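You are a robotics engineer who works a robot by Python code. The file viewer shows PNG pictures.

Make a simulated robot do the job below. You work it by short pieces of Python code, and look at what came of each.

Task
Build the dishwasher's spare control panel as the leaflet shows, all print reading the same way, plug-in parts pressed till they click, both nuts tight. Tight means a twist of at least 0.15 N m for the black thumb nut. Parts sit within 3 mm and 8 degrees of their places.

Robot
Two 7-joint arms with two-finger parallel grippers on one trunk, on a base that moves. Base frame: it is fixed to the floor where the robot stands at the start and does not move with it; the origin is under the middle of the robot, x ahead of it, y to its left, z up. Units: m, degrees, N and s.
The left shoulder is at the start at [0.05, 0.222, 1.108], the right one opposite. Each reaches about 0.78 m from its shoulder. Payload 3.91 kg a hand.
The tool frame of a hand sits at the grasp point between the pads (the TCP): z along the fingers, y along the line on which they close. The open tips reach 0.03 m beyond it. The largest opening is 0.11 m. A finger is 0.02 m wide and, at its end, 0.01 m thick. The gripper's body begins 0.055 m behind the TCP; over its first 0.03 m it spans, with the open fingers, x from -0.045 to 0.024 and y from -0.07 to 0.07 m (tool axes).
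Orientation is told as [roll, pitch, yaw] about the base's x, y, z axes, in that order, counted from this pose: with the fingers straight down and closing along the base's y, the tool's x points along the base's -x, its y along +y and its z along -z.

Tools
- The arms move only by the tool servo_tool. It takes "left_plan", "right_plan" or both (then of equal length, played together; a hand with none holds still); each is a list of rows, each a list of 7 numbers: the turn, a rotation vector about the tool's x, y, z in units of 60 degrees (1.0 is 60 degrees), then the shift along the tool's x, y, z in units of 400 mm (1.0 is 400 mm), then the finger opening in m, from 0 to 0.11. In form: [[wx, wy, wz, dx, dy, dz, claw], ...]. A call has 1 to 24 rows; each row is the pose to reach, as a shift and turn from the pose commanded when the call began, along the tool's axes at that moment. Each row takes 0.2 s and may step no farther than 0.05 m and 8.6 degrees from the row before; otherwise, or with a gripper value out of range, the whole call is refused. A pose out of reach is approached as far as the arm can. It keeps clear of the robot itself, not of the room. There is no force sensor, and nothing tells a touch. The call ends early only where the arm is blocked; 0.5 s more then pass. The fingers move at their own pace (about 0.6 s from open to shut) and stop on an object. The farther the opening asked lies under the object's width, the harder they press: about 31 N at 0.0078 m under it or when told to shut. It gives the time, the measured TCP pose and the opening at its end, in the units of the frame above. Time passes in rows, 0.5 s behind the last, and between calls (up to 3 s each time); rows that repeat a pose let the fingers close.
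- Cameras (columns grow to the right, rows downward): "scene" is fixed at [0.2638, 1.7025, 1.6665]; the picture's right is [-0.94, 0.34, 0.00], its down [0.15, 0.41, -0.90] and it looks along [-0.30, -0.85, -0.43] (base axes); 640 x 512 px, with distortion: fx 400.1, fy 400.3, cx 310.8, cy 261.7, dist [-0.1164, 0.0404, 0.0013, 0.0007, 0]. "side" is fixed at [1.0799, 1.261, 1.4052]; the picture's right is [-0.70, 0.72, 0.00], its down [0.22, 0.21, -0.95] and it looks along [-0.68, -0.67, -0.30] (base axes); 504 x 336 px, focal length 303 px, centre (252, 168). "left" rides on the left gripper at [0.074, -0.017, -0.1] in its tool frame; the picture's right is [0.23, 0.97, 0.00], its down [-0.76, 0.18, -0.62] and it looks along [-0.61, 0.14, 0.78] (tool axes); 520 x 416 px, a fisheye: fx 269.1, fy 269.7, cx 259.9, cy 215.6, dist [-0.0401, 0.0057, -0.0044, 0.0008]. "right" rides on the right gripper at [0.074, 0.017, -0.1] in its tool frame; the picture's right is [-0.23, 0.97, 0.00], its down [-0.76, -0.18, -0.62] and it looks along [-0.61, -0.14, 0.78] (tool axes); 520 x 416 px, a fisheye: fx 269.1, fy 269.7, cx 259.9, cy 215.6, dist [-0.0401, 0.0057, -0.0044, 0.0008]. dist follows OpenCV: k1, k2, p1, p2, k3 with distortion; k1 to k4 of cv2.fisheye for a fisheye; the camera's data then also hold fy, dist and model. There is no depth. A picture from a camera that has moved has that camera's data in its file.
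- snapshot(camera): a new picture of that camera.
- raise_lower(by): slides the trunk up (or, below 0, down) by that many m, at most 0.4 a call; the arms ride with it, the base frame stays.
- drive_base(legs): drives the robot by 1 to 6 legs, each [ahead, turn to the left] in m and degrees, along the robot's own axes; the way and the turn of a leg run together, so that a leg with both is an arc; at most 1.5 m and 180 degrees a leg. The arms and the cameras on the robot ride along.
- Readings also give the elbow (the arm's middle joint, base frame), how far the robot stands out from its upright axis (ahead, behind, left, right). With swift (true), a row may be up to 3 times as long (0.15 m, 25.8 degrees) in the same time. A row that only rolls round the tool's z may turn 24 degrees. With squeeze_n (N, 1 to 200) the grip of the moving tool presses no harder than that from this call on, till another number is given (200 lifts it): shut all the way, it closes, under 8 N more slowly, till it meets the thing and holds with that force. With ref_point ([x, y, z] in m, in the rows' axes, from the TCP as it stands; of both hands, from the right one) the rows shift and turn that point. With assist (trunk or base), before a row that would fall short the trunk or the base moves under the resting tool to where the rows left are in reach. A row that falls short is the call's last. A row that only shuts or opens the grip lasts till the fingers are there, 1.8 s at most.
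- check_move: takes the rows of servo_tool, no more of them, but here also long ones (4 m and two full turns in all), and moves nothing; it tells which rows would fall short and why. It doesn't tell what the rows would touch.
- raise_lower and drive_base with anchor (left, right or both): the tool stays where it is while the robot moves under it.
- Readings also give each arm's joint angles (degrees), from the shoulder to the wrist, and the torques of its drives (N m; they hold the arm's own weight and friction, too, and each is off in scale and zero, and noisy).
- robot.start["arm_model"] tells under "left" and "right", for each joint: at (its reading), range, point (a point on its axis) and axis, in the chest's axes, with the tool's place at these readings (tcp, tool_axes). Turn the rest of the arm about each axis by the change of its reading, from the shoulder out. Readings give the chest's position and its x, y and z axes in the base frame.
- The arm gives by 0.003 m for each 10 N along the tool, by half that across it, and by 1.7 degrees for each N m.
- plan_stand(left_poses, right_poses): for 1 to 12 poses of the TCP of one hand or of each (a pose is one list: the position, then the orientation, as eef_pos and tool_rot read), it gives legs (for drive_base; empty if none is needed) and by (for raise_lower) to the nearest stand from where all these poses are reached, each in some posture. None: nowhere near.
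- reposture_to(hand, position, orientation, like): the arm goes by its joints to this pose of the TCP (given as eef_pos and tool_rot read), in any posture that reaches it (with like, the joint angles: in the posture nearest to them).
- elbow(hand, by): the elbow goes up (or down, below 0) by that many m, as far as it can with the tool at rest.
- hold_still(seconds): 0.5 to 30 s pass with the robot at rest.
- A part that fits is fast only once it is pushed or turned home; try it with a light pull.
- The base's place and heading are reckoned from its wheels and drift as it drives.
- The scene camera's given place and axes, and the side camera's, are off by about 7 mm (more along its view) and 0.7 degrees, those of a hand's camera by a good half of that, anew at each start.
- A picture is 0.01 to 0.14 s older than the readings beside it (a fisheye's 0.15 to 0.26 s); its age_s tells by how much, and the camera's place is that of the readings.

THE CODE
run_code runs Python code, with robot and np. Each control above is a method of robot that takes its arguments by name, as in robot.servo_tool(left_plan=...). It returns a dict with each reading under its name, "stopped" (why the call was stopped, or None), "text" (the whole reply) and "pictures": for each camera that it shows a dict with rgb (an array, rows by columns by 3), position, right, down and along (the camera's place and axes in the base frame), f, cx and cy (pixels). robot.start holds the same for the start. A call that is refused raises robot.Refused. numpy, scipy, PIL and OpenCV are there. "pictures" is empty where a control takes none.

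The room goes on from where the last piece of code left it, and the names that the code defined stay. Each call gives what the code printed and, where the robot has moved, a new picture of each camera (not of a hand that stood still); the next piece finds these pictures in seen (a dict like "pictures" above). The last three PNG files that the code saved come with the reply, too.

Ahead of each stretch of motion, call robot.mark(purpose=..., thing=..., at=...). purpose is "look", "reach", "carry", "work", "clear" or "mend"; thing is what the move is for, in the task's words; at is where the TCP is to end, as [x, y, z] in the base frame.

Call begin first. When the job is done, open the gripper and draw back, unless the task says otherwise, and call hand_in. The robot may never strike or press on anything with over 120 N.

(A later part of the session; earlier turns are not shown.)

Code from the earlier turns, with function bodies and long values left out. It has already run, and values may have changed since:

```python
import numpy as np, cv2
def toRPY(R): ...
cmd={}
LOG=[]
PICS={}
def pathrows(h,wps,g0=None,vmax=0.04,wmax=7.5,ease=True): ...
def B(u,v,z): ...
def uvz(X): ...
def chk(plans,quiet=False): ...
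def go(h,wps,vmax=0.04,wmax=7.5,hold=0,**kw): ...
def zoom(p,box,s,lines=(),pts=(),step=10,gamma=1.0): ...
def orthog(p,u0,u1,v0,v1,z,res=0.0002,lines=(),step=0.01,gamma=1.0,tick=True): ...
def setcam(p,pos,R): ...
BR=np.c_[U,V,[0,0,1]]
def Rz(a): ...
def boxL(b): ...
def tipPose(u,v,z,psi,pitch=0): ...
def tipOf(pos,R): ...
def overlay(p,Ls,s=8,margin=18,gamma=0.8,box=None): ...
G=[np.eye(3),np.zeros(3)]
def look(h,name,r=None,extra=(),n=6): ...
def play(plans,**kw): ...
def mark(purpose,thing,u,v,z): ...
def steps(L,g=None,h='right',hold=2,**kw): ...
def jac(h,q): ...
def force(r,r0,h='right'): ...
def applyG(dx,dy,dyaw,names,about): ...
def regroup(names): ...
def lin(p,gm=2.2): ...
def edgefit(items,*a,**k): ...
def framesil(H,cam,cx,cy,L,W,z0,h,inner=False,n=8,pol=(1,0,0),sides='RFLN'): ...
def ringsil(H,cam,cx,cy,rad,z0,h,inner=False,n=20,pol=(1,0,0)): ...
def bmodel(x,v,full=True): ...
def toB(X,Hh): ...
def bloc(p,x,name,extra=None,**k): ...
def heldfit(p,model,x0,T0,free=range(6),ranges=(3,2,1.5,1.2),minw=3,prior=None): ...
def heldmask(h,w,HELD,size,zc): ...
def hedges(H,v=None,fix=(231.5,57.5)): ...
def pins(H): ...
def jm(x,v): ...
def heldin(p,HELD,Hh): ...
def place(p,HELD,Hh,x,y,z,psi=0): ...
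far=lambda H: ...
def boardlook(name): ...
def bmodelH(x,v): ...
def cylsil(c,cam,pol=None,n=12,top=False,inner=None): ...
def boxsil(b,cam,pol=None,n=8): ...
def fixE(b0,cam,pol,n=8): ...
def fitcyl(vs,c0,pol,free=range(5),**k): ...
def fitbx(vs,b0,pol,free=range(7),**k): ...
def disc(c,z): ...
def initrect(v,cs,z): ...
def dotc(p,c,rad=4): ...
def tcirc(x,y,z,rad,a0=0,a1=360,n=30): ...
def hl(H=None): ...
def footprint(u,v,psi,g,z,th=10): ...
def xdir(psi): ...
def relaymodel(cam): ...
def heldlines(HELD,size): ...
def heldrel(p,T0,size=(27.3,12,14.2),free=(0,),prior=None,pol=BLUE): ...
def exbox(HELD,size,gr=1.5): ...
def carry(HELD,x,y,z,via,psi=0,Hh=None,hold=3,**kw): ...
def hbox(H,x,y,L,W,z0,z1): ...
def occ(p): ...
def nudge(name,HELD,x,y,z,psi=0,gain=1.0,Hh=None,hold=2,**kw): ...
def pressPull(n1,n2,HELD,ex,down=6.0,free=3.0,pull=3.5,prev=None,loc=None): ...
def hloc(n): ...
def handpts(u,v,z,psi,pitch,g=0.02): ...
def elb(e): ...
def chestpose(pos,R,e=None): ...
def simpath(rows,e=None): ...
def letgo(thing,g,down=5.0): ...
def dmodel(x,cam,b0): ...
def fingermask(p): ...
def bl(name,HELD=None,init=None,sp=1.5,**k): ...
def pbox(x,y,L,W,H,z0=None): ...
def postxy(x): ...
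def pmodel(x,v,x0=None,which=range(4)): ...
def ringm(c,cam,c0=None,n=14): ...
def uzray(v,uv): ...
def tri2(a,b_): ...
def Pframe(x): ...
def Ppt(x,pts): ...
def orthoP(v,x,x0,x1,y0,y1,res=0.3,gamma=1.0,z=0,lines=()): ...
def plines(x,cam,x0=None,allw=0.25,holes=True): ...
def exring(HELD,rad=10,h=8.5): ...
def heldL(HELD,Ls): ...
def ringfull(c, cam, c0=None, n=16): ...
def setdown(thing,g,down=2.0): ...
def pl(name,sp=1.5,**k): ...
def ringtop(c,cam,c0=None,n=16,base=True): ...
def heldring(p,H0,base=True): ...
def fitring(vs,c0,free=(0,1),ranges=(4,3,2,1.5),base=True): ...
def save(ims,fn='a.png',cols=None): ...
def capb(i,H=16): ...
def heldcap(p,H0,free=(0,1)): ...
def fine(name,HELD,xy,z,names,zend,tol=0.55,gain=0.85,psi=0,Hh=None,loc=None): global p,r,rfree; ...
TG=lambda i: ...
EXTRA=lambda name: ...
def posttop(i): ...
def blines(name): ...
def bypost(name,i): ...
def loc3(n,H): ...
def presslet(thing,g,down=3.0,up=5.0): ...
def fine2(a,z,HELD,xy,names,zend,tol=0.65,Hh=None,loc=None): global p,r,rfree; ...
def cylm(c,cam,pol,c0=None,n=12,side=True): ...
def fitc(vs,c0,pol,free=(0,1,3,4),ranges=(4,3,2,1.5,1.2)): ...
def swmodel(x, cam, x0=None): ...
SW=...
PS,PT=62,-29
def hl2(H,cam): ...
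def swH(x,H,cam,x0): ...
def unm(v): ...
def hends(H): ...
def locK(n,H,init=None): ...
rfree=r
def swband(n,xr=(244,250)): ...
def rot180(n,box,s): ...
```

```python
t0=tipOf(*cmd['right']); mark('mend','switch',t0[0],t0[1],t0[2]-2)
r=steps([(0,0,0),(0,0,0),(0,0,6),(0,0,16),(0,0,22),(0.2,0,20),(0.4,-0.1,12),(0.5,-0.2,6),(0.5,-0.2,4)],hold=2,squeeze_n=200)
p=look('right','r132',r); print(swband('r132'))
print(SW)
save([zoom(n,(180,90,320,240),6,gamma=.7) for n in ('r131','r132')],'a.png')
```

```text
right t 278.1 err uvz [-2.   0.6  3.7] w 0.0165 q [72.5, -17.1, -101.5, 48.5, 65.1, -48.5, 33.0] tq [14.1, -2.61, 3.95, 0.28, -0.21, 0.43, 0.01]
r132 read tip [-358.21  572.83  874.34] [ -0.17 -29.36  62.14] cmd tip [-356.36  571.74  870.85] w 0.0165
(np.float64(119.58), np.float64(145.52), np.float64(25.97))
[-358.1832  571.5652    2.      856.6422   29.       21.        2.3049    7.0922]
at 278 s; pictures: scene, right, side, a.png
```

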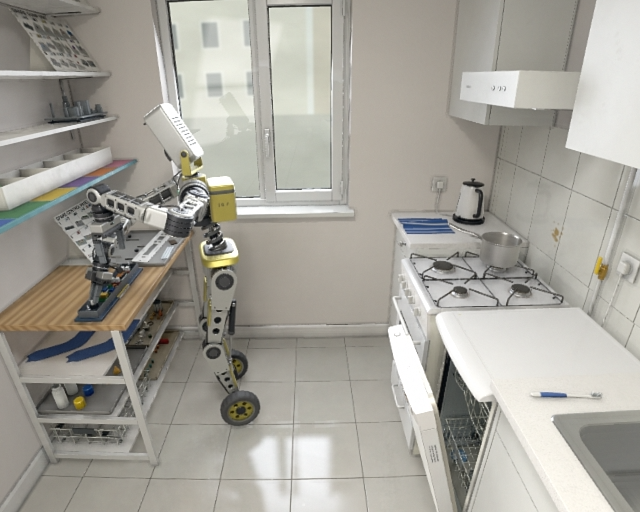

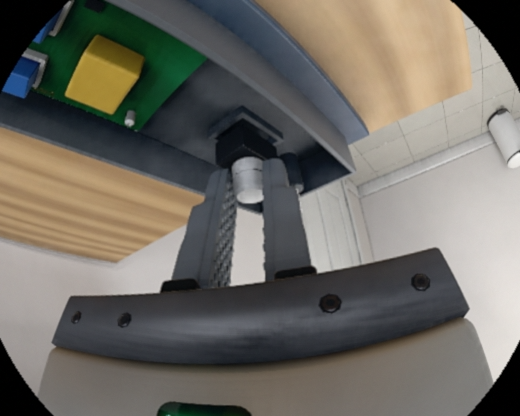

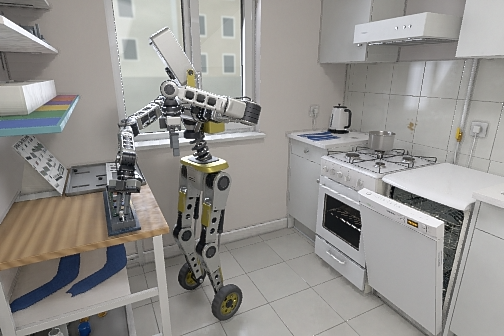

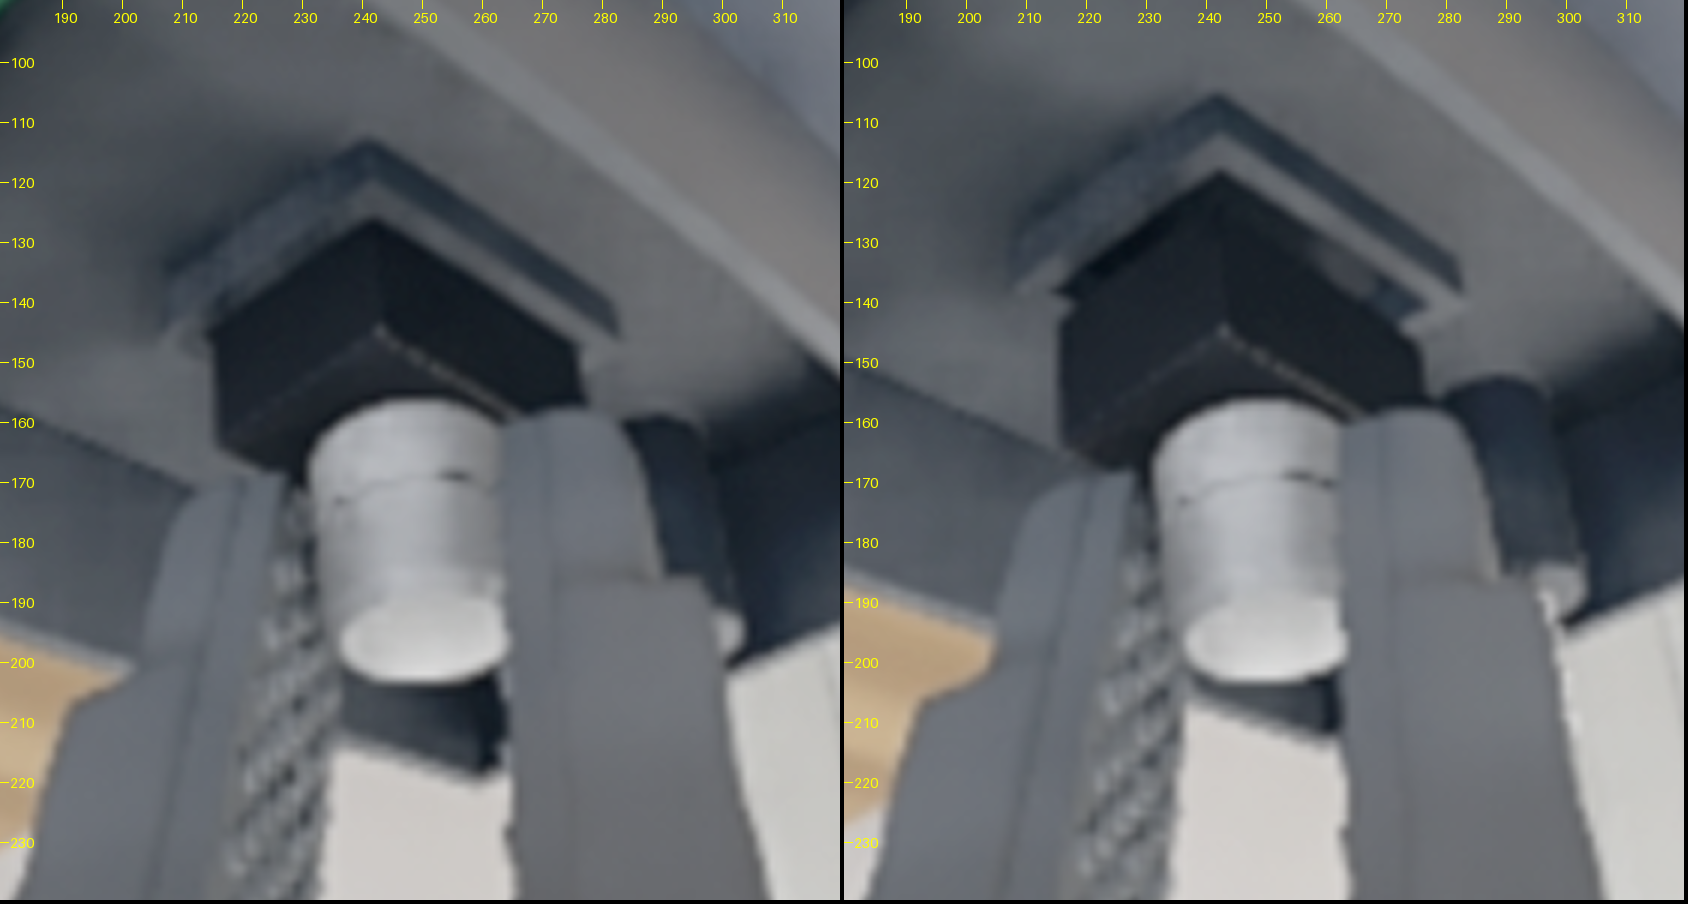

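```python
prev='r129'
for n in ['r130','r131','r132']:
    bl(n,None,sp=2,ranges=(4,3,2,1.5,1.2),init=prev); prev=n
for n in ['r%d'%i for i in range(121,133)]:
    p=PICS[n]; print(n,'true',tipOf(*p['pose']).round(2),(toRPY(p['pose'][1])+[0,0,20]).round(2),'read',tipOf(*p['read']).round(2),'cmd',tipOf(*p['cmd']).round(2))
```

```text
fit [ 1.05  0.33  0.55 -0.   -0.03  0.03] n 75 / 478 rms 0.29
  tip [-358.6   572.    864.96] [ -0.12 -29.53  62.09]
fit [ 0.45  0.6  -0.48  0.06 -0.02  0.  ] n 78 / 478 rms 0.29
  tip [-357.91  571.62  869.2 ] [ -0.16 -29.36  62.1 ]
fit [-2.85  0.71  0.06  0.05  0.   -0.03] n 43 / 478 rms 0.31
  tip [-357.92  569.9   874.41] [ -0.12 -29.39  62.09]
r121 true [-359.51  572.39  878.13] [  0.32 -29.16  61.68] read [-360.11  572.86  878.15] cmd [-358.31  571.89  873.22]
r122 true [-359.29  572.3   869.43] [  0.23 -29.2   61.78] read [-359.29  571.99  869.44] cmd [-358.06  572.44  866.22]
r123 true [-359.68  572.71  867.25] [  0.06 -30.07  62.  ] read [-359.77  572.34  867.25] cmd [-358.06  572.44  855.72]
r124 true [-358.95  572.13  870.29] [  0.24 -29.44  61.77] read [-358.01  572.52  870.83] cmd [-358.06  572.44  868.55]
r125 true [-359.9   572.35  872.73] [  0.27 -29.36  61.8 ] read [-359.32  571.45  871.85] cmd [-358.36  572.44  870.55]
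r126 true [-360.17  572.46  871.78] [  0.45 -29.93  61.77] read [-359.39  573.1   871.72] cmd [-358.66  572.54  863.55]
r127 true [-358.38  572.78  868.86] [  0.27 -29.5   61.8 ] read [-357.87  572.68  869.45] cmd [-357.16  572.14  866.05]
r128 true [-358.36  572.46  867.99] [  0.26 -29.49  61.77] read [-357.8   571.99  867.53] cmd [-357.46  571.94  863.85]
r129 true [-359.24  572.15  865.43] [  0.03 -30.23  61.99] read [-358.47  571.49  864.61] cmd [-356.86  571.94  853.85]
r130 true [-358.6   572.    864.96] [ -0.12 -29.53  62.09] read [-357.93  571.12  864.4 ] cmd [-356.86  571.94  861.85]
r131 true [-357.91  571.62  869.2 ] [ -0.16 -29.36  62.1 ] read [-357.16  571.41  869.66] cmd [-356.86  571.94  866.85]
r132 true [-357.92  569.9   874.41] [ -0.12 -29.39  62.09] read [-358.21  572.83  874.34] cmd [-356.36  571.74  870.85]
at 278 s; pictures: none, as the robot has not moved
```

```python
p=PICS['r132']; setcam(p,p['read'][0]+B(-0.0006,0,0),p['read'][1]); bl('r132',None,sp=2,ranges=(3,2,1.5,1.2))
# pocket near inner corner / outer corner overlay
def pk(z0,z1,L,W,c=(-358.2,571.6)):
    return boxL(np.array([c[0],c[1],z0,2.0,L,W,z1-z0]))
```

```text
fit [-0.33 -0.2   0.04  0.07 -0.02 -0.  ] n 75 / 478 rms 0.27
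  tip [-357.94  572.59  874.39] [ -0.12 -29.42  62.12]
at 278 s; pictures: none, as the robot has not moved
```

```python
r=steps([(-0.5,-0.4,-1.5),(-0.5,-0.4,-4.5),(-0.5,-0.4,-7.5)],hold=2)
p=look('right','r133',r); print(swband('r133'),force(r,rfree))
setcam(p,p['read'][0]+B(-0.0006,0,0),p['read'][1]); bl('r133',None,sp=2,ranges=(3,2,1.5,1.2))
```

```text
right t 279.2 err uvz [-0.2  1.7  2.9] w 0.0165 q [71.4, -17.6, -101.8, 47.2, 64.6, -47.7, 32.5] tq [13.97, -2.51, 3.52, 0.51, -0.11, 0.29, 0.01]
r133 read tip [-357.21  571.99  866.18] [ -0.09 -29.37  62.09] cmd tip [-356.86  571.34  863.35] w 0.0165
(np.float64(130.92), np.float64(145.22), np.float64(14.37)) [ 1.3 -0.8  0.7]
fit [ 0.29  0.69 -0.03  0.03 -0.02 -0.01] n 73 / 478 rms 0.3
  tip [-357.97  572.03  866.16] [ -0.08 -29.4   62.07]
at 279 s; pictures: scene, right, side
```

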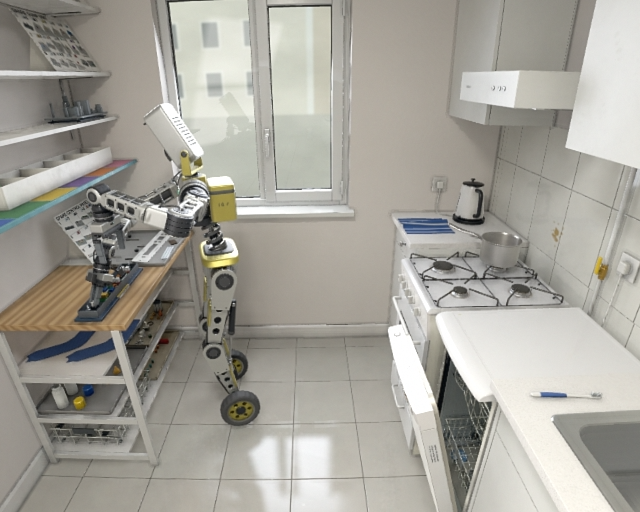

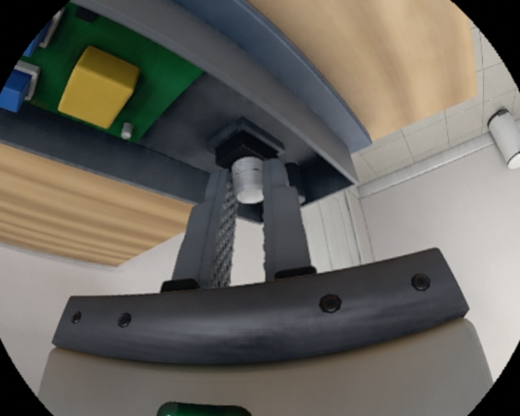

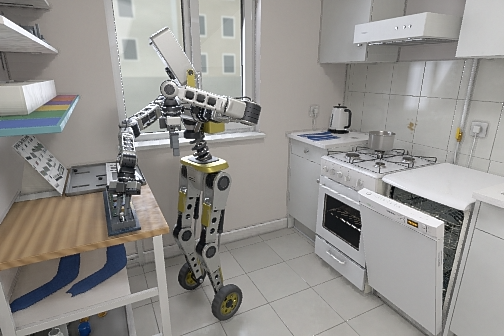

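```python
t0=tipOf(*cmd['right']); print(PS,PT)
mark('work','switch',t0[0],t0[1],865)
rows=[(*tipPose(t0[0]+du,t0[1]+dv,z,PS,PT+dp),0.0) for du,dv,z,dp in((-0.2,0.1,860,0.1),(0,0.1,855.5,0.4),(0.3,0.1,851,0.7))]
rows+=[rows[-1]]*2
r=play({'right':rows})
p=look('right','r134',r); print(swband('r134'),force(r,rfree))
setcam(p,p['read'][0]+B(-0.0006,0,0),p['read'][1]); bl('r134',None,sp=2,ranges=(3,2,1.5,1.2))
save([zoom(n,(180,90,320,240),4.3,gamma=.6) for n in ('r123','r129','r134')],'a.png')
```

```text
62 -29
right t 280.3 err uvz [-2.6  1.5 12. ] w 0.0168 q [70.8, -18.5, -101.4, 45.1, 65.1, -47.5, 30.9] tq [4.11, -0.91, -0.71, -0.63, 0.78, -1.15, -0.03]
r134 read tip [-358.83  573.12  863.47] [ -0.14 -29.29  62.3 ] cmd tip [-356.56  571.44  851.  ] w 0.0168
(np.float64(132.23), np.float64(146.11), np.float64(13.95)) [ -0.6  -1.5 -20.7]
fit [-0.7   0.41  0.93  0.02 -0.01 -0.05] n 71 / 478 rms 0.27
  tip [-358.98  572.33  864.41] [ -0.13 -29.31  62.24]
at 280 s; pictures: scene, side, a.png
```

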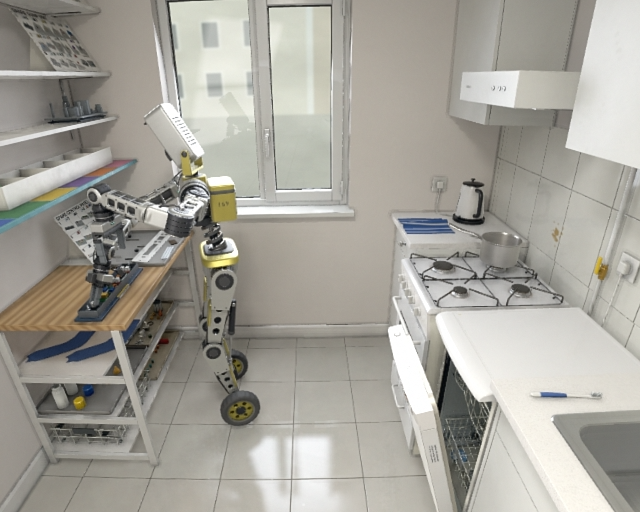

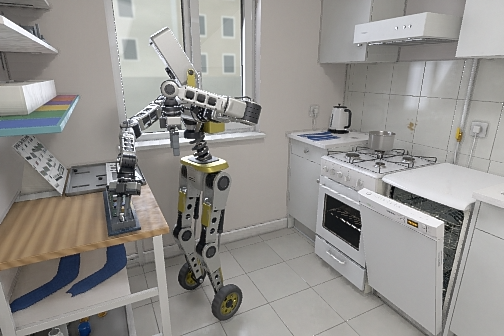

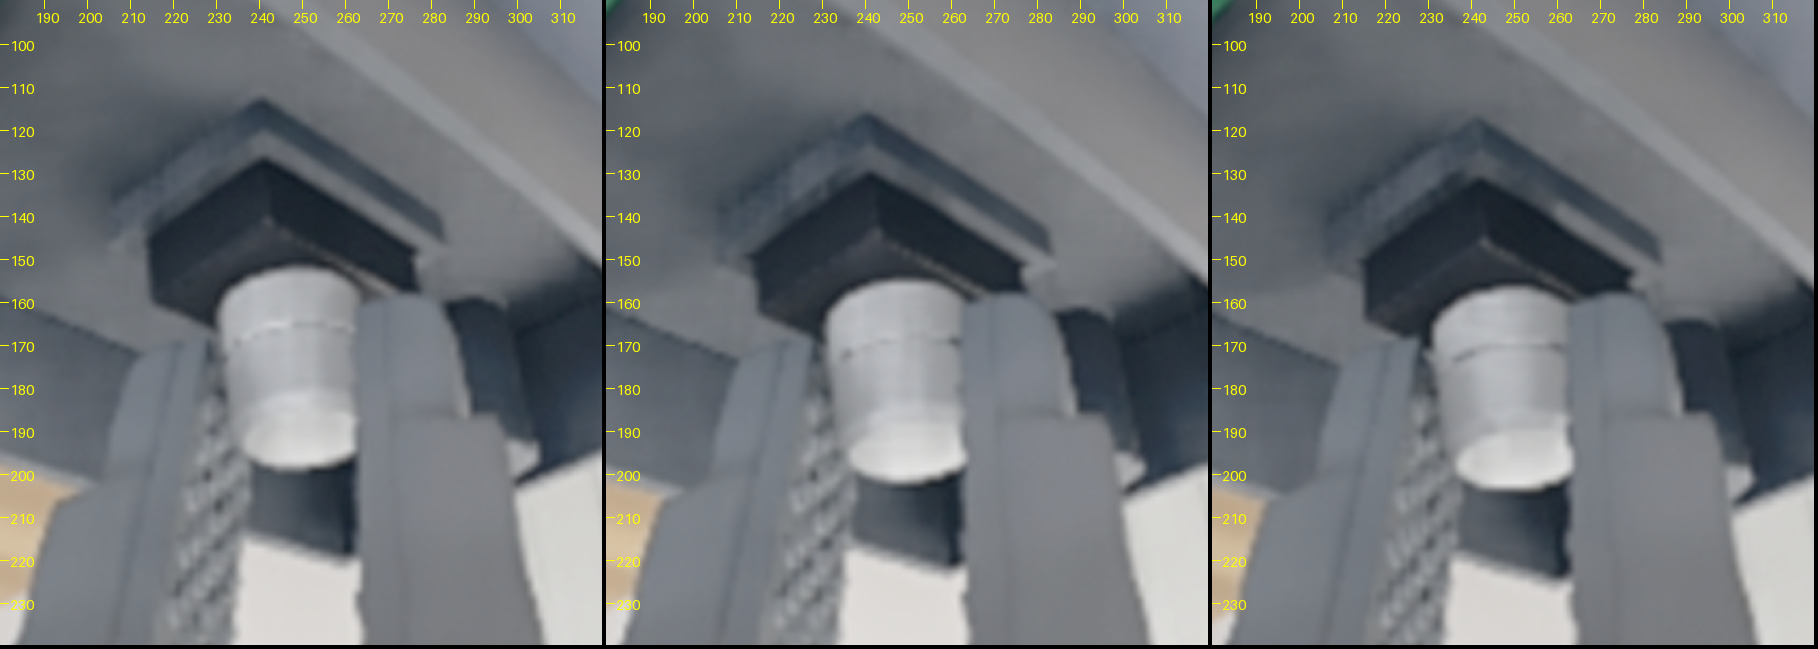

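```python
rows=[(*tipPose(u,v,z,PS,PT+dp),0.0) for u,v,z,dp in((-357.0,571.9,856.5,0.3),(-357.5,572.3,861.0,0))]
r=play({'right':rows})
r=steps([(0,0,0)]*5+[(0,0,2.5),(0,0,5.0)],hold=2,squeeze_n=1.0)
p=look('right','r135',r); print(swband('r135'),force(r,rfree))
setcam(p,p['read'][0]+B(-0.0006,0,0),p['read'][1]); bl('r135',None,sp=2,ranges=(3,2,1.5,1.2))
save([zoom(n,(180,90,320,240),4.3,gamma=.6) for n in ('r134','r135','r131')],'a.png')
```

```text
right t 280.9 err uvz [-1.8  0.8  2.3] w 0.0168 q [70.9, -18.3, -101.0, 45.3, 65.4, -47.9, 30.5] tq [12.7, -2.84, 2.95, -0.13, -0.04, 0.13, 0.0]
right t 282.8 err uvz [0.7 1.2 0.7] w 0.0177 q [71.3, -18.0, -100.7, 46.0, 65.3, -48.6, 30.7] tq [14.53, -3.12, 3.66, -0.3, -0.23, 0.34, -0.04]
r135 read tip [-357.37  572.89  867.19] [  0.02 -28.83  62.16] cmd tip [-357.5  572.3  866. ] w 0.0177
(np.float64(127.07), np.float64(145.12), np.float64(18.75)) [ 0.6 -0.3  1.2]
fit [ 0.44  0.95  0.58  0.03 -0.02  0.01] n 71 / 478 rms 0.27
  tip [-358.43  572.98  867.77] [  0.02 -28.87  62.17]
at 283 s; pictures: scene, right, side, a.png
```

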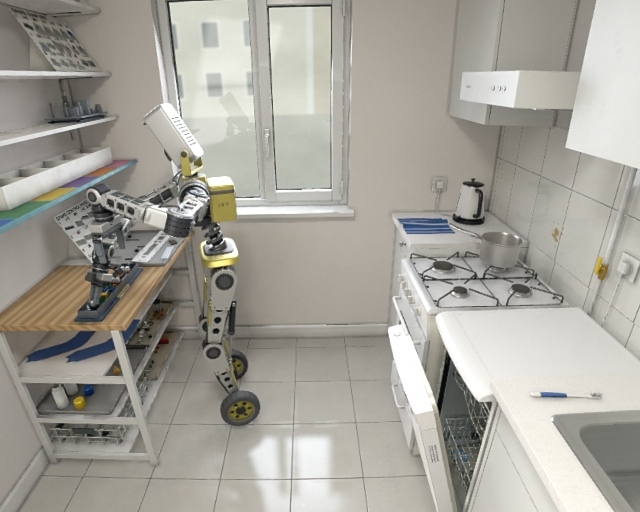

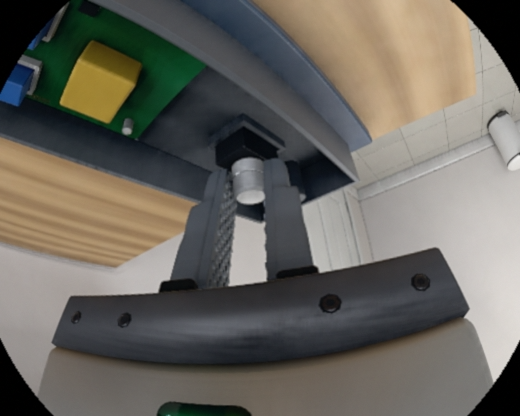

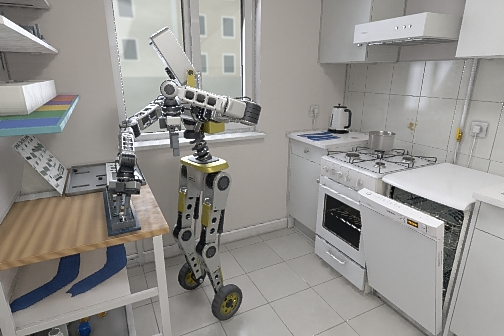

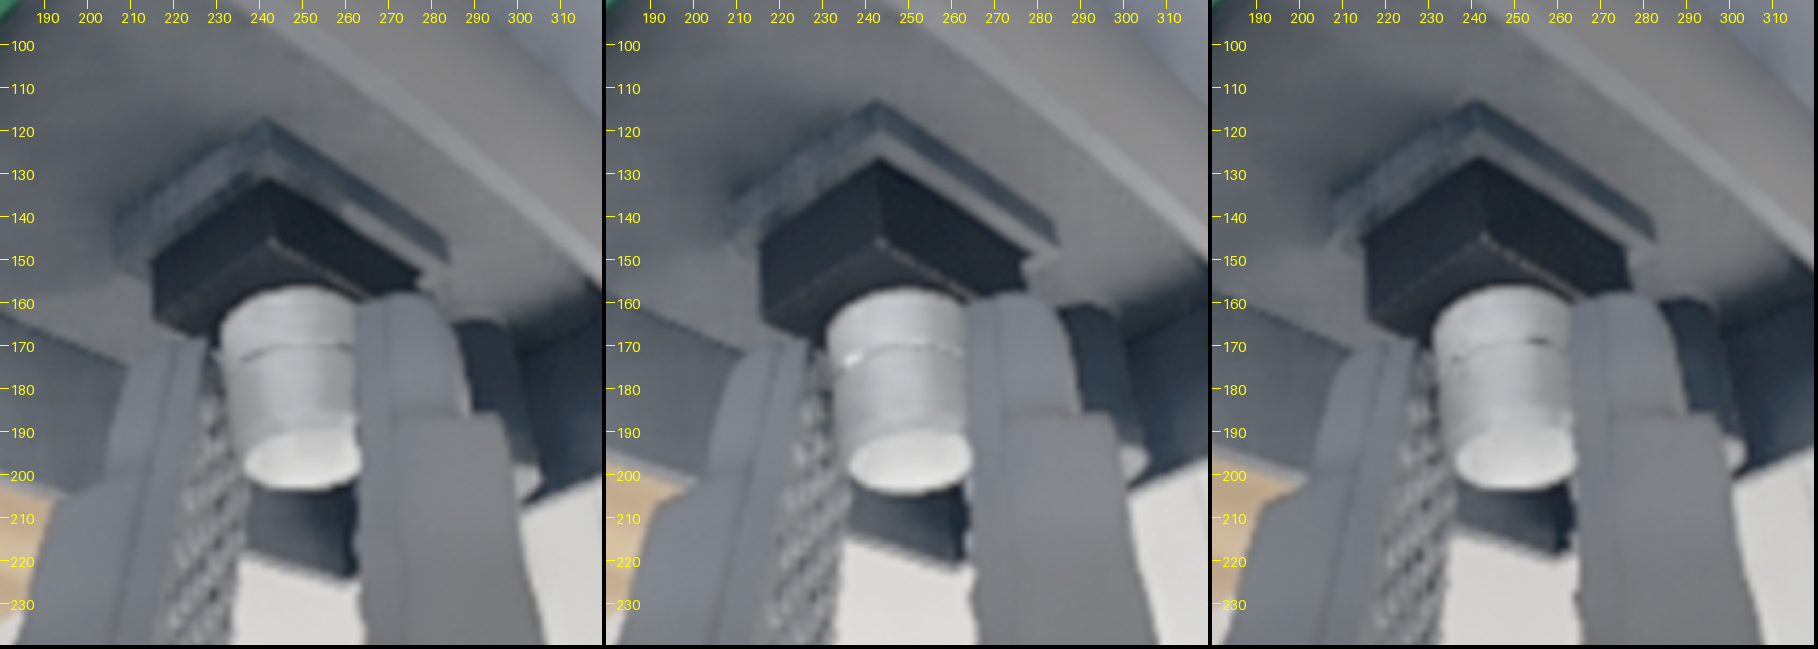

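```python
def wrench(r,r0,h='right'):
    J=jac(h,r[h+'_joint angles']); dt=np.array(r[h+'_joint torques'])-np.array(r0[h+'_joint torques'])
    Wt=np.array([1,1,1,1,3,3,3.]); F=np.linalg.lstsq(J[:3].T*Wt[:,None],dt*Wt,rcond=None)[0]
    res=dt-J[:3].T@F
    return (BR.T@Rz(33)@np.array(r['chest axes']).T@F).round(1),(np.array(r['chest axes']).T@F).round(1),res.round(2)
LG={r_['t']:r_ for c_,r_ in LOG}
base=LG[40.1]
for t in (28.9,35.0,36.1,36.9,37.9,38.9,40.1,40.9,41.8,42.9,43.6,44.7):
    print(t,wrench(LG[t],base)[1:],LG[t]['right_joint angles'],LG[t]['right_grip_width'])
print(np.round(jac('right',LG[44.7]['right_joint angles'])[:3],3))
print(np.array(base['chest axes']), base['robot x, y, heading'])
for n in ['r17_1','r18','r19','r20','r21_0','r21_1','r22']:
    p=PICS[n]; print(n,'true',tipOf(*p['pose']).round(2),(toRPY(p['pose'][1])+[0,0,20]).round(2))
```

```text
28.9 (array([-0.5,  0.4, -0.8]), array([ 0.01, -0.54,  0.02, -0.44, -0.07, -0.09, -0.05])) [81.9, 18.2, -84.4, 64.9, 82.2, -89.4, 6.0] 0.0211
35.0 (array([  3.2,   6.5, -10.1]), array([ 0.06,  0.15, -0.12,  0.08,  0.03,  0.03, -0.05])) [81.1, 18.3, -84.1, 65.5, 81.3, -89.3, 6.5] 0.021
36.1 (array([  4.9,  10.4, -26.1]), array([-0.06,  0.2 ,  0.15, -0.12,  0.06,  0.03, -0.05])) [80.9, 18.1, -84.0, 65.2, 81.0, -89.3, 6.3] 0.021
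36.9 (array([ 0.2,  5.1, -1.9]), array([-0.07, -0.34,  0.2 , -0.73,  0.02, -0.06, -0.09])) [82.6, 18.5, -86.0, 65.7, 83.3, -88.8, 6.7] 0.0211
37.9 (array([-1.1,  2.6,  1.9]), array([ 0.09, -0.19, -0.13, -0.35,  0.02, -0.02,  0.  ])) [82.8, 18.9, -85.9, 66.6, 83.1, -88.8, 7.3] 0.022
38.9 (array([-2.1,  1.6, -2.7]), array([ 0.05, -0.05, -0.11,  0.08, -0.02, -0.  , -0.  ])) [82.4, 19.0, -85.9, 66.8, 82.7, -88.2, 7.3] 0.022
40.1 (array([0., 0., 0.]), array([0., 0., 0., 0., 0., 0., 0.])) [82.7, 19.1, -85.5, 66.8, 83.1, -88.7, 7.1] 0.028
40.9 (array([-0.7,  0.7, -0.4]), array([ 0.13, -0.45, -0.23, -0.22, -0.06, -0.06,  0.  ])) [82.7, 19.1, -85.5, 66.8, 83.1, -88.7, 7.1] 0.0208
41.8 (array([-0. ,  3.5, -8. ]), array([ 0.05, -0.31, -0.08, -0.11, -0.05, -0.05,  0.02])) [82.5, 18.9, -85.5, 66.3, 82.9, -88.7, 6.8] 0.0208
42.9 (array([  0.3,   3.6, -23.2]), array([-0.14,  0.17,  0.25,  0.06,  0.01,  0.02,  0.02])) [82.3, 19.0, -85.3, 66.4, 82.6, -88.5, 6.8] 0.0208
43.6 (array([ 1.1, -2.1, -0.1]), array([-0.11,  0.1 ,  0.2 ,  0.08, -0.  ,  0.01, -0.01])) [82.4, 19.3, -85.2, 67.0, 82.7, -88.7, 7.1] 0.0208
44.7 (array([ 2.9, -0.9,  4.8]), array([ 0.2 , -0.16, -0.34, -0.2 ,  0.02, -0.01, -0.04])) [82.6, 18.9, -84.9, 66.3, 83.1, -89.4, 6.6] 0.0221
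[[ 0.23   0.121  0.089 -0.181 -0.139  0.129 -0.   ]
 [ 0.    -0.521  0.155  0.227  0.129  0.139 -0.   ]
 [ 0.495 -0.016  0.275  0.038  0.002  0.001  0.   ]]
[[ 0.8571  0.5151  0.    ]
 [-0.5151  0.8571  0.    ]
 [ 0.      0.      1.    ]] [0.1403, -0.053, 30.7]
r17_1 true [-357.31  574.28  846.23] [ 0.08  0.08 91.4 ]
r18 true [-357.48  573.98  849.85] [-0.85 -0.2  91.42]
r19 true [-358.12  573.66  850.79] [ 0.26 -0.29 91.34]
r20 true [-357.39  574.19  850.96] [-0.53 -0.54 91.44]
r21_0 true [-357.51  574.72  849.63] [-0.57 -0.56 91.49]
r21_1 true [-357.55  574.72  849.66] [-0.67 -0.93 91.52]
r22 true [-357.35  574.75  852.61] [-0.33 -0.32 91.57]
at 283 s; pictures: none, as the robot has not moved
```

```python
ims=[]
for n in ['r19','r20','r21_0','r21_1','r22','r23']:
    ims.append(orthog(n,-385,-330,550,598,849.0,res=0.09,gamma=0.55) if False else None)
```

```text
(p, u0, u1, v0, v1, z, res=0.0002, lines=(), step=0.01, gamma=1.0, tick=True)
at 283 s; pictures: none, as the robot has not moved
```

```python
save([orthog(n,-.385,-.330,.550,.598,.849,res=0.00009,gamma=0.55) for n in ['r11','r19','r20','r21_0','r21_1','r22']],'a.png',3)
```

```text
at 283 s; pictures: a.png
```

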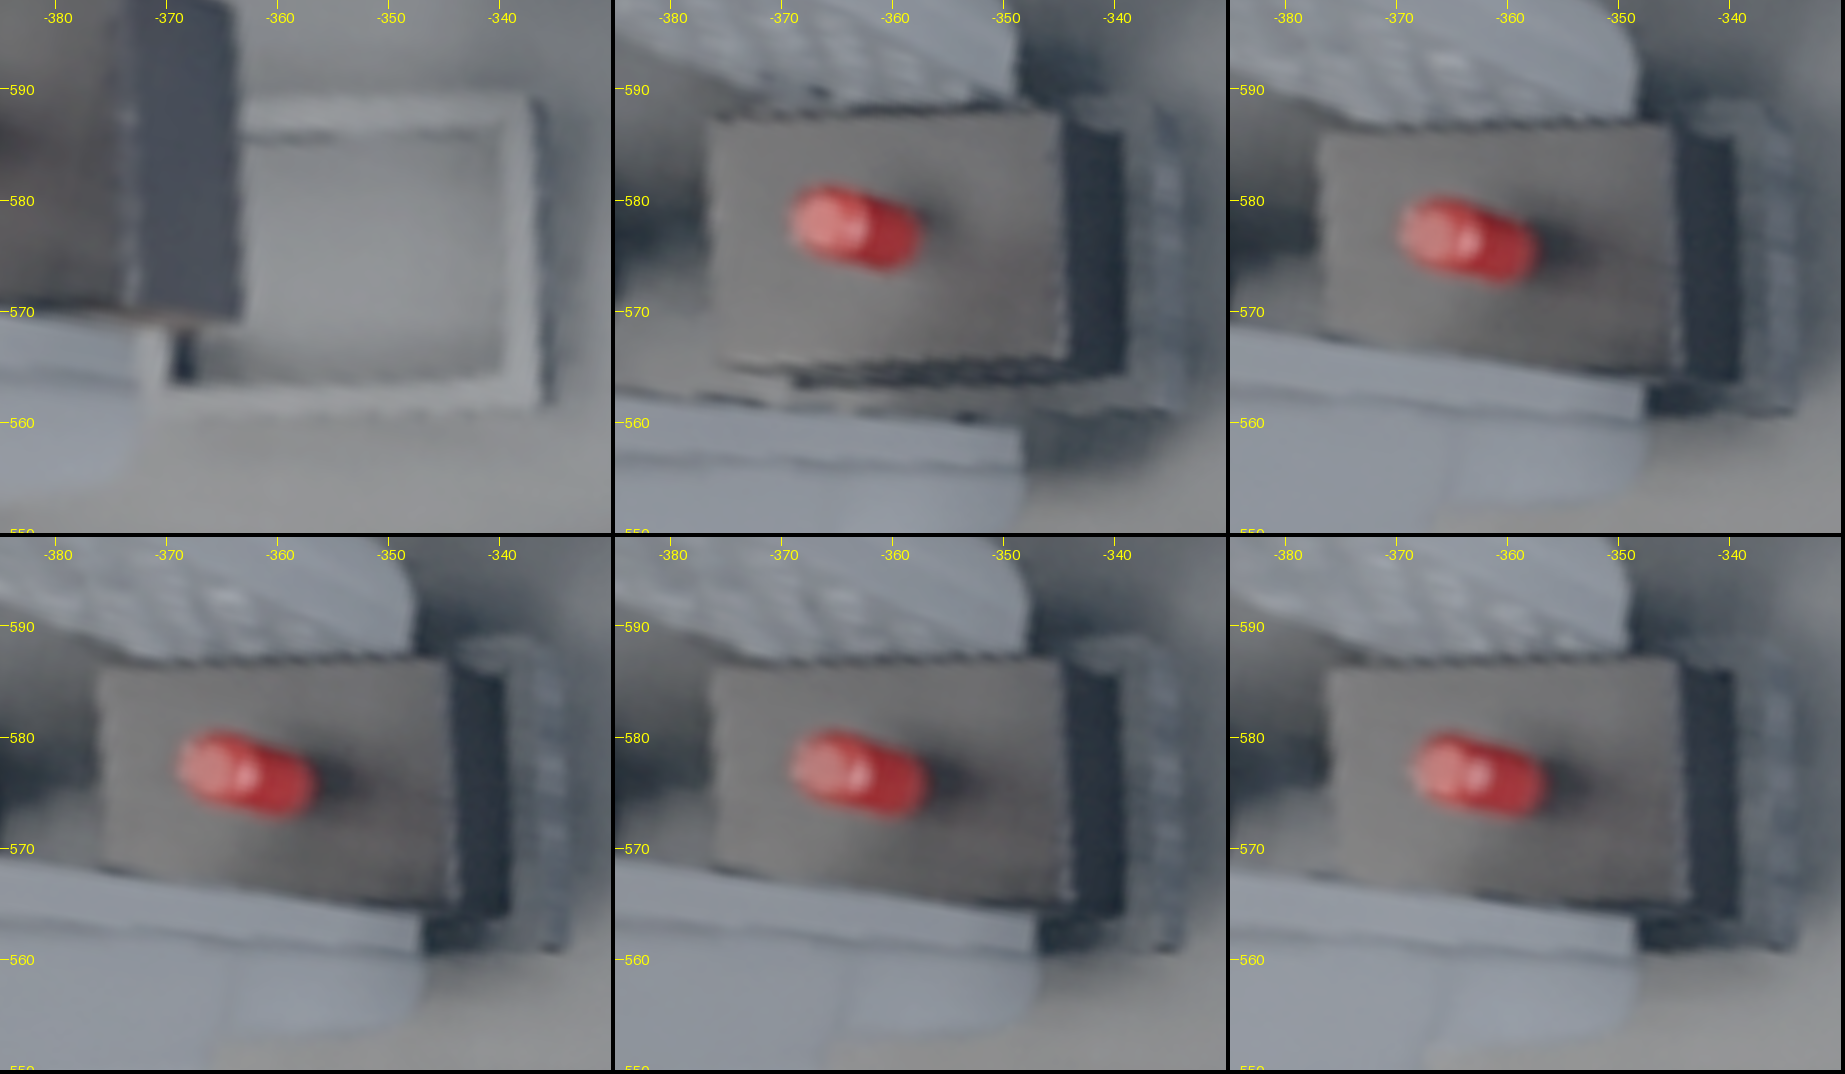

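```python
def wr6(r,r0,h='right'):
    J=jac(h,r[h+'_joint angles']); dt=np.array(r[h+'_joint torques'])-np.array(r0[h+'_joint torques'])
    Wt=1/np.array([.5,.5,.3,.3,.08,.08,.03])
    A=np.vstack([J.T*Wt[:,None],np.c_[np.zeros((3,3)),np.eye(3)/0.4]]); b=np.r_[dt*Wt,0,0,0]
    F=np.linalg.lstsq(A,b,rcond=None)[0]
    M=BR.T@G[0]@np.array(r['chest axes']).T
    f=M@F[:3]; m=M@F[3:]
    return f.round(1),m.round(2)
b0=PICS['r132']['rd']
for n in ['r%d'%i for i in range(121,136)]:
    rd=PICS[n]['rd']; f,m=wr6(rd,b0)
    tcp=uvz(PICS[n]['pose'][0])*1e3; seat=np.array([-358.2,571.6,843.]); ms=m+np.cross((tcp-seat)/1e3,f)
    print(n,'F',f,'M tcp',m,'M seat',ms.round(2))
for ps in (92,80,62,2,-88):
    for pt in (0,-10,-20,-29,-35,10,20,29):
        ok=chk({'right':[(*tipPose(-358.2,571.6,z,ps,pt),0.03) for z in (885,840)]},quiet=True)
        if ok: print('ok',ps,pt)
```

```text
r121 F [ 0.1  0.2 -0.4] M tcp [-0.02  0.04  0.03] M seat [-0.03  0.05  0.03]
r122 F [ 0.  -1.2 -1.4] M tcp [ 0.12  0.01 -0.08] M seat [ 0.19  0.03 -0.09]
r123 F [ -4.7   1.3 -16.8] M tcp [-0.31 -0.08  0.17] M seat [-0.28 -0.12  0.16]
r124 F [ 0.7 -0.2  0.6] M tcp [-0.05 -0.02  0.07] M seat [-0.04  0.01  0.07]
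r125 F [-2.2 -0.1 -1.5] M tcp [ 0.15 -0.15 -0.17] M seat [ 0.16 -0.25 -0.18]
r126 F [ -3.2  -0.1 -11.5] M tcp [ 0.06  0.   -0.  ] M seat [ 0.13 -0.05 -0.02]
r127 F [-1.1 -0.5 -1. ] M tcp [ 0.14 -0.22 -0.15] M seat [ 0.17 -0.26 -0.16]
r128 F [ 0.1 -1.4 -2.1] M tcp [ 0.19  0.04 -0.12] M seat [ 0.27  0.07 -0.14]
r129 F [ -2.1  -0.8 -16.3] M tcp [-0.24 -0.13  0.1 ] M seat [-0.1  -0.04  0.08]
r130 F [-2.5  0.4 -4.9] M tcp [ 0.03 -0.39 -0.14] M seat [ 0.04 -0.45 -0.15]
r131 F [-0.3  0.1  0.1] M tcp [ 0.04 -0.06 -0.03] M seat [ 0.03 -0.08 -0.03]
r132 F [0. 0. 0.] M tcp [0. 0. 0.] M seat [0. 0. 0.]
r133 F [ 1.4 -0.8 -0.1] M tcp [0.04 0.08 0.  ] M seat [ 0.08  0.15 -0.  ]
r134 F [ -2.7   0.2 -21.9] M tcp [-0.27 -0.32  0.09] M seat [-0.15 -0.2   0.08]
r135 F [-2.2  1.2 -0.8] M tcp [-0.12 -0.39  0.01] M seat [-0.18 -0.49  0.01]
ok 92 -29
ok 92 -35
ok 80 -29
ok 80 -35
ok 62 -29
ok 62 -35
ok -88 29
at 283 s; pictures: scene, side
```

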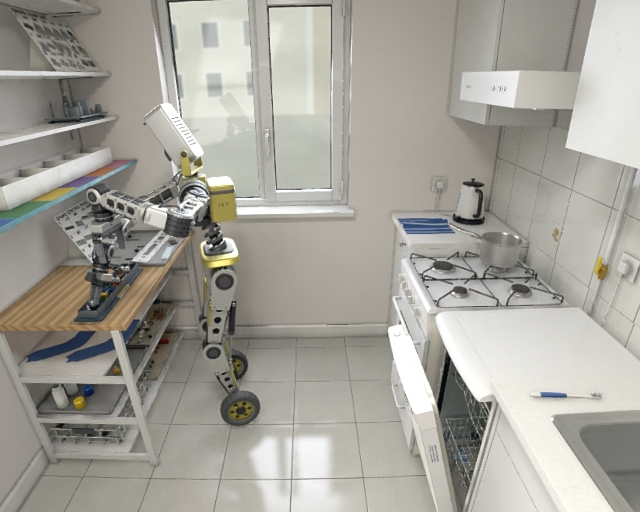

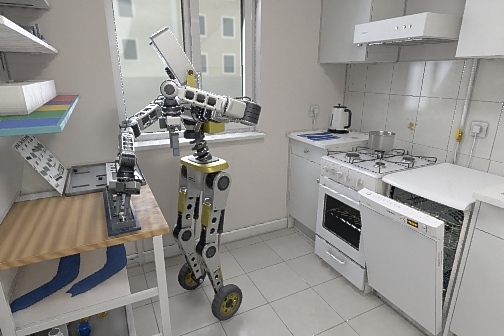

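```python
mark('mend','switch',-358.2,571.6,865)
r=steps([(0,0,0),(0,0,0)]+[(0,0,6),(0,0,15),(0,0,20),(0.4,-0.4,17),(0.6,-0.6,9),(0.5,-0.8,3.5),(0.4,-0.8,-0.5),(0.4,-0.8,-3.7)],hold=2,squeeze_n=200)
p=look('right','r136',r); print(swband('r136'),force(r,rfree))
setcam(p,p['read'][0]+B(-0.0006,0,0),p['read'][1]); bl('r136',None,sp=2,ranges=(3,2,1.5,1.2))
rows=pathrows('right',[(*tipPose(-364.0,571.6,862,92,-29),0.03),(*tipPose(-364.0,571.6,845,92,-29),0.03)],vmax=0.01)
for q,err,el,wr in simpath(rows): print(q.round(0),np.round(err,4),el.round(0),wr.round(0))
```

```text
right t 285.4 err uvz [-1.9  0.9  3.2] w 0.0167 q [71.4, -18.4, -101.8, 45.6, 65.8, -47.8, 31.2] tq [12.53, -3.57, 3.03, 0.27, 0.07, 0.21, 0.03]
r136 read tip [-358.55  572.73  865.45] [ -0.02 -29.06  62.21] cmd tip [-357.1  571.5  862.3] w 0.0167
(np.float64(130.47), np.float64(147.02), np.float64(16.77)) [-0.1 -1.6 -2.3]
fit [-0.    1.13  0.51 -0.02 -0.02  0.01] n 74 / 478 rms 0.28
  tip [-359.6   572.35  865.96] [ -0.05 -29.06  62.24]
[  71.  -18. -101.   46.   67.  -47.   26.] 0.0015 [  11.  485. 1137.] [-262.  528. 1053.]
[ 70. -17. -99.  44.  72. -46.  13.] 0.0047 [  12.  485. 1134.] [-259.  540. 1053.]
[ 69. -18. -96.  40.  77. -46.  -1.] 0.0057 [  11.  482. 1131.] [-258.  553. 1053.]
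[ 68. -19. -93.  35.  82. -48. -15.] 0.0073 [   6.  477. 1128.] [-258.  566. 1053.]
[ 67. -21. -90.  29.  85. -49. -27.] 0.008 [  -2.  468. 1127.] [-258.  575. 1050.]
[ 66. -23. -90.  26.  86. -48. -30.] 0.0035 [  -7.  461. 1124.] [-258.  575. 1040.]
[ 66. -23. -90.  25.  86. -48. -30.] 0.7923 [  -7.  459. 1122.] [-258.  575. 1036.]
at 285 s; pictures: scene, side
```

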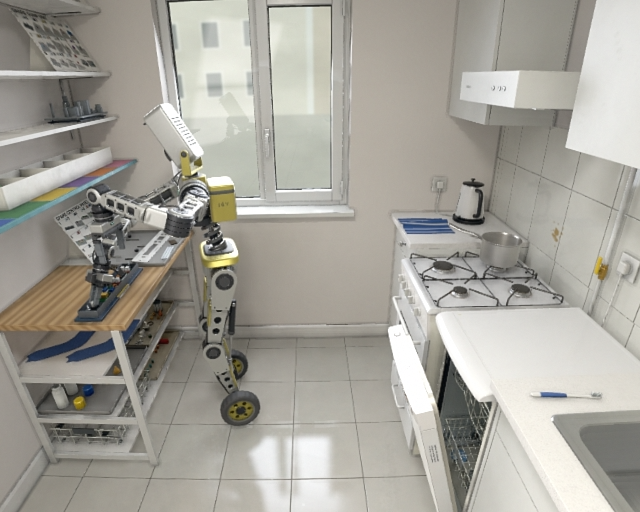

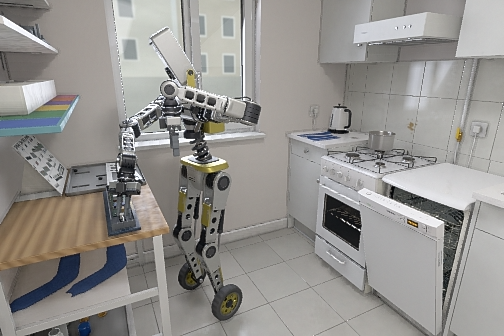

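```python
for pt in (-33,-36,-39):
    a=np.radians(-pt); h=5.6; cen=(h*np.tan(a)-h/np.tan(a))/3
    u=-358.2-cen-10*np.cos(a); z=851+10*np.sin(a)
    rows=pathrows('right',[(*tipPose(u,571.6,864,92,pt),0.03),(*tipPose(u,571.6,z,92,pt),0.03),(*tipPose(u,571.6,z-15,92,pt),0.03)],vmax=0.01)
    S_=simpath(rows); print(pt,round(u,1),round(z,1),chk({'right':rows}))
    for q,err,el,wr in S_[-4:]: print('  ',q.round(0),np.round(err,4),el.round(0),wr.round(0))
    b_,c_=handpts(u,571.6,z,92,pt); print('  body min z',b_[:,2].min().round(),'cam',c_[:,2].min().round(),c_.mean(0).round())
```

```text
-33 -364.9 856.4 True
   [ 67. -17. -91.  37.  85. -45. -25.] 0.0069 [  16.  482. 1122.] [-246.  576. 1047.]
   [ 66. -18. -90.  34.  86. -45. -27.] 0.0018 [  13.  477. 1118.] [-246.  576. 1038.]
   [ 65. -19. -90.  31.  86. -44. -29.] 0.0023 [   9.  472. 1114.] [-246.  576. 1029.]
   [ 64. -20. -90.  30.  86. -44. -30.] 0.0014 [   7.  468. 1112.] [-246.  576. 1024.]
  body min z 913.0 cam 900.0 [-231.  559.  926.]
-36 -365.1 856.9 True
   [ 66. -14. -91.  40.  85. -42. -23.] 0.0066 [  27.  489. 1117.] [-237.  575. 1041.]
   [ 65. -15. -91.  38.  86. -41. -26.] 0.0018 [  24.  484. 1113.] [-237.  576. 1032.]
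   [ 64. -16. -90.  36.  86. -41. -28.] 0.0019 [  21.  479. 1109.] [-237.  576. 1023.]
   [ 63. -17. -90.  34.  86. -41. -29.] 0.0011 [  19.  476. 1107.] [-237.  576. 1018.]
  body min z 910.0 cam 893.0 [-228.  559.  919.]
-39 -365.2 857.3 True
   [ 66. -12. -91.  44.  85. -39. -23.] 0.0068 [  37.  494. 1112.] [-229.  575. 1034.]
   [ 64. -13. -91.  41.  86. -38. -26.] 0.0022 [  35.  489. 1107.] [-228.  576. 1025.]
   [ 63. -14. -90.  39.  87. -38. -29.] 0.0017 [  31.  484. 1103.] [-228.  576. 1016.]
   [ 63. -14. -90.  38.  87. -37. -30.] 0.001 [  30.  481. 1101.] [-228.  576. 1012.]
  body min z 907.0 cam 886.0 [-225.  559.  912.]
at 285 s; pictures: scene, side
```

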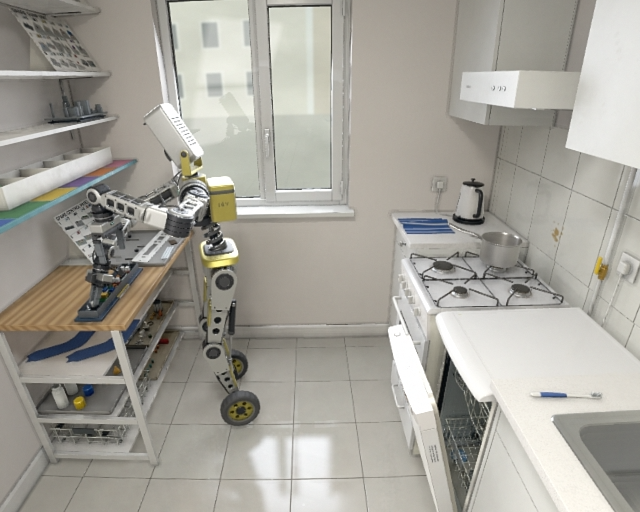

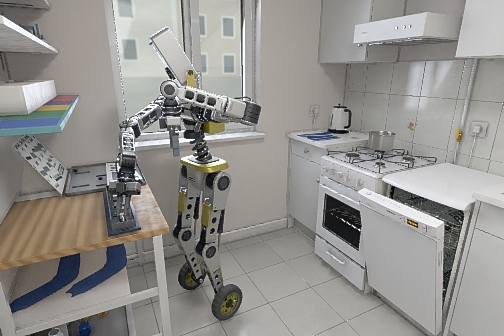

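```python
mark('mend','switch',-364.9,571.6,856.4)
steps([(0.3,0,-1.2)],hold=0); steps([(0,0,0)],g=0.031,hold=0)
r=go('right',[(*tipPose(-363.5,571.3,861.5,92,-33),0.031)],hold=2)
p=look('right','r137',r)
setcam(p,p['read'][0]+B(-0.0006,0,0),p['read'][1]); bl('r137',None,sp=2,ranges=(4,3,2,1.5,1.2))
sb=np.array([-358.2,571.6,842.6,2.0,29,22,14.0])
save([overlay('r137',boxL(sb),s=7,margin=35,gamma=.6)],'a.png')
```

```text
right t 285.6 err uvz [-2.   0.9  4.3] w 0.0167 q [71.4, -18.3, -101.8, 45.8, 65.6, -47.7, 31.4] tq [11.82, -2.99, 2.64, 1.02, 0.3, -0.11, 0.07]
right t 286.2 err uvz [-0.3  0.8  1.5] w 0.0316 q [71.2, -17.9, -101.7, 46.1, 65.8, -47.6, 31.1] tq [13.7, -2.92, 3.86, -0.09, -0.13, 0.34, -0.05]
right t 287.9 err uvz [-0.2  0.8  0.3] w 0.0316 q [66.6, -16.5, -90.0, 36.6, 84.9, -45.1, -24.9] tq [14.42, -3.69, 2.85, 1.62, 0.03, 0.58, 0.07]
r137 read tip [-363.7   572.08  862.86] [  0.23 -33.25  91.73] cmd tip [-363.5  571.3  861.5] w 0.0316
fit [ 0.15  1.42  0.3   0.03 -0.01  0.08] n 37 / 508 rms 0.19
  tip [-365.09  571.72  863.17] [  0.23 -33.28  91.81]
at 288 s; pictures: scene, right, side, a.png
```

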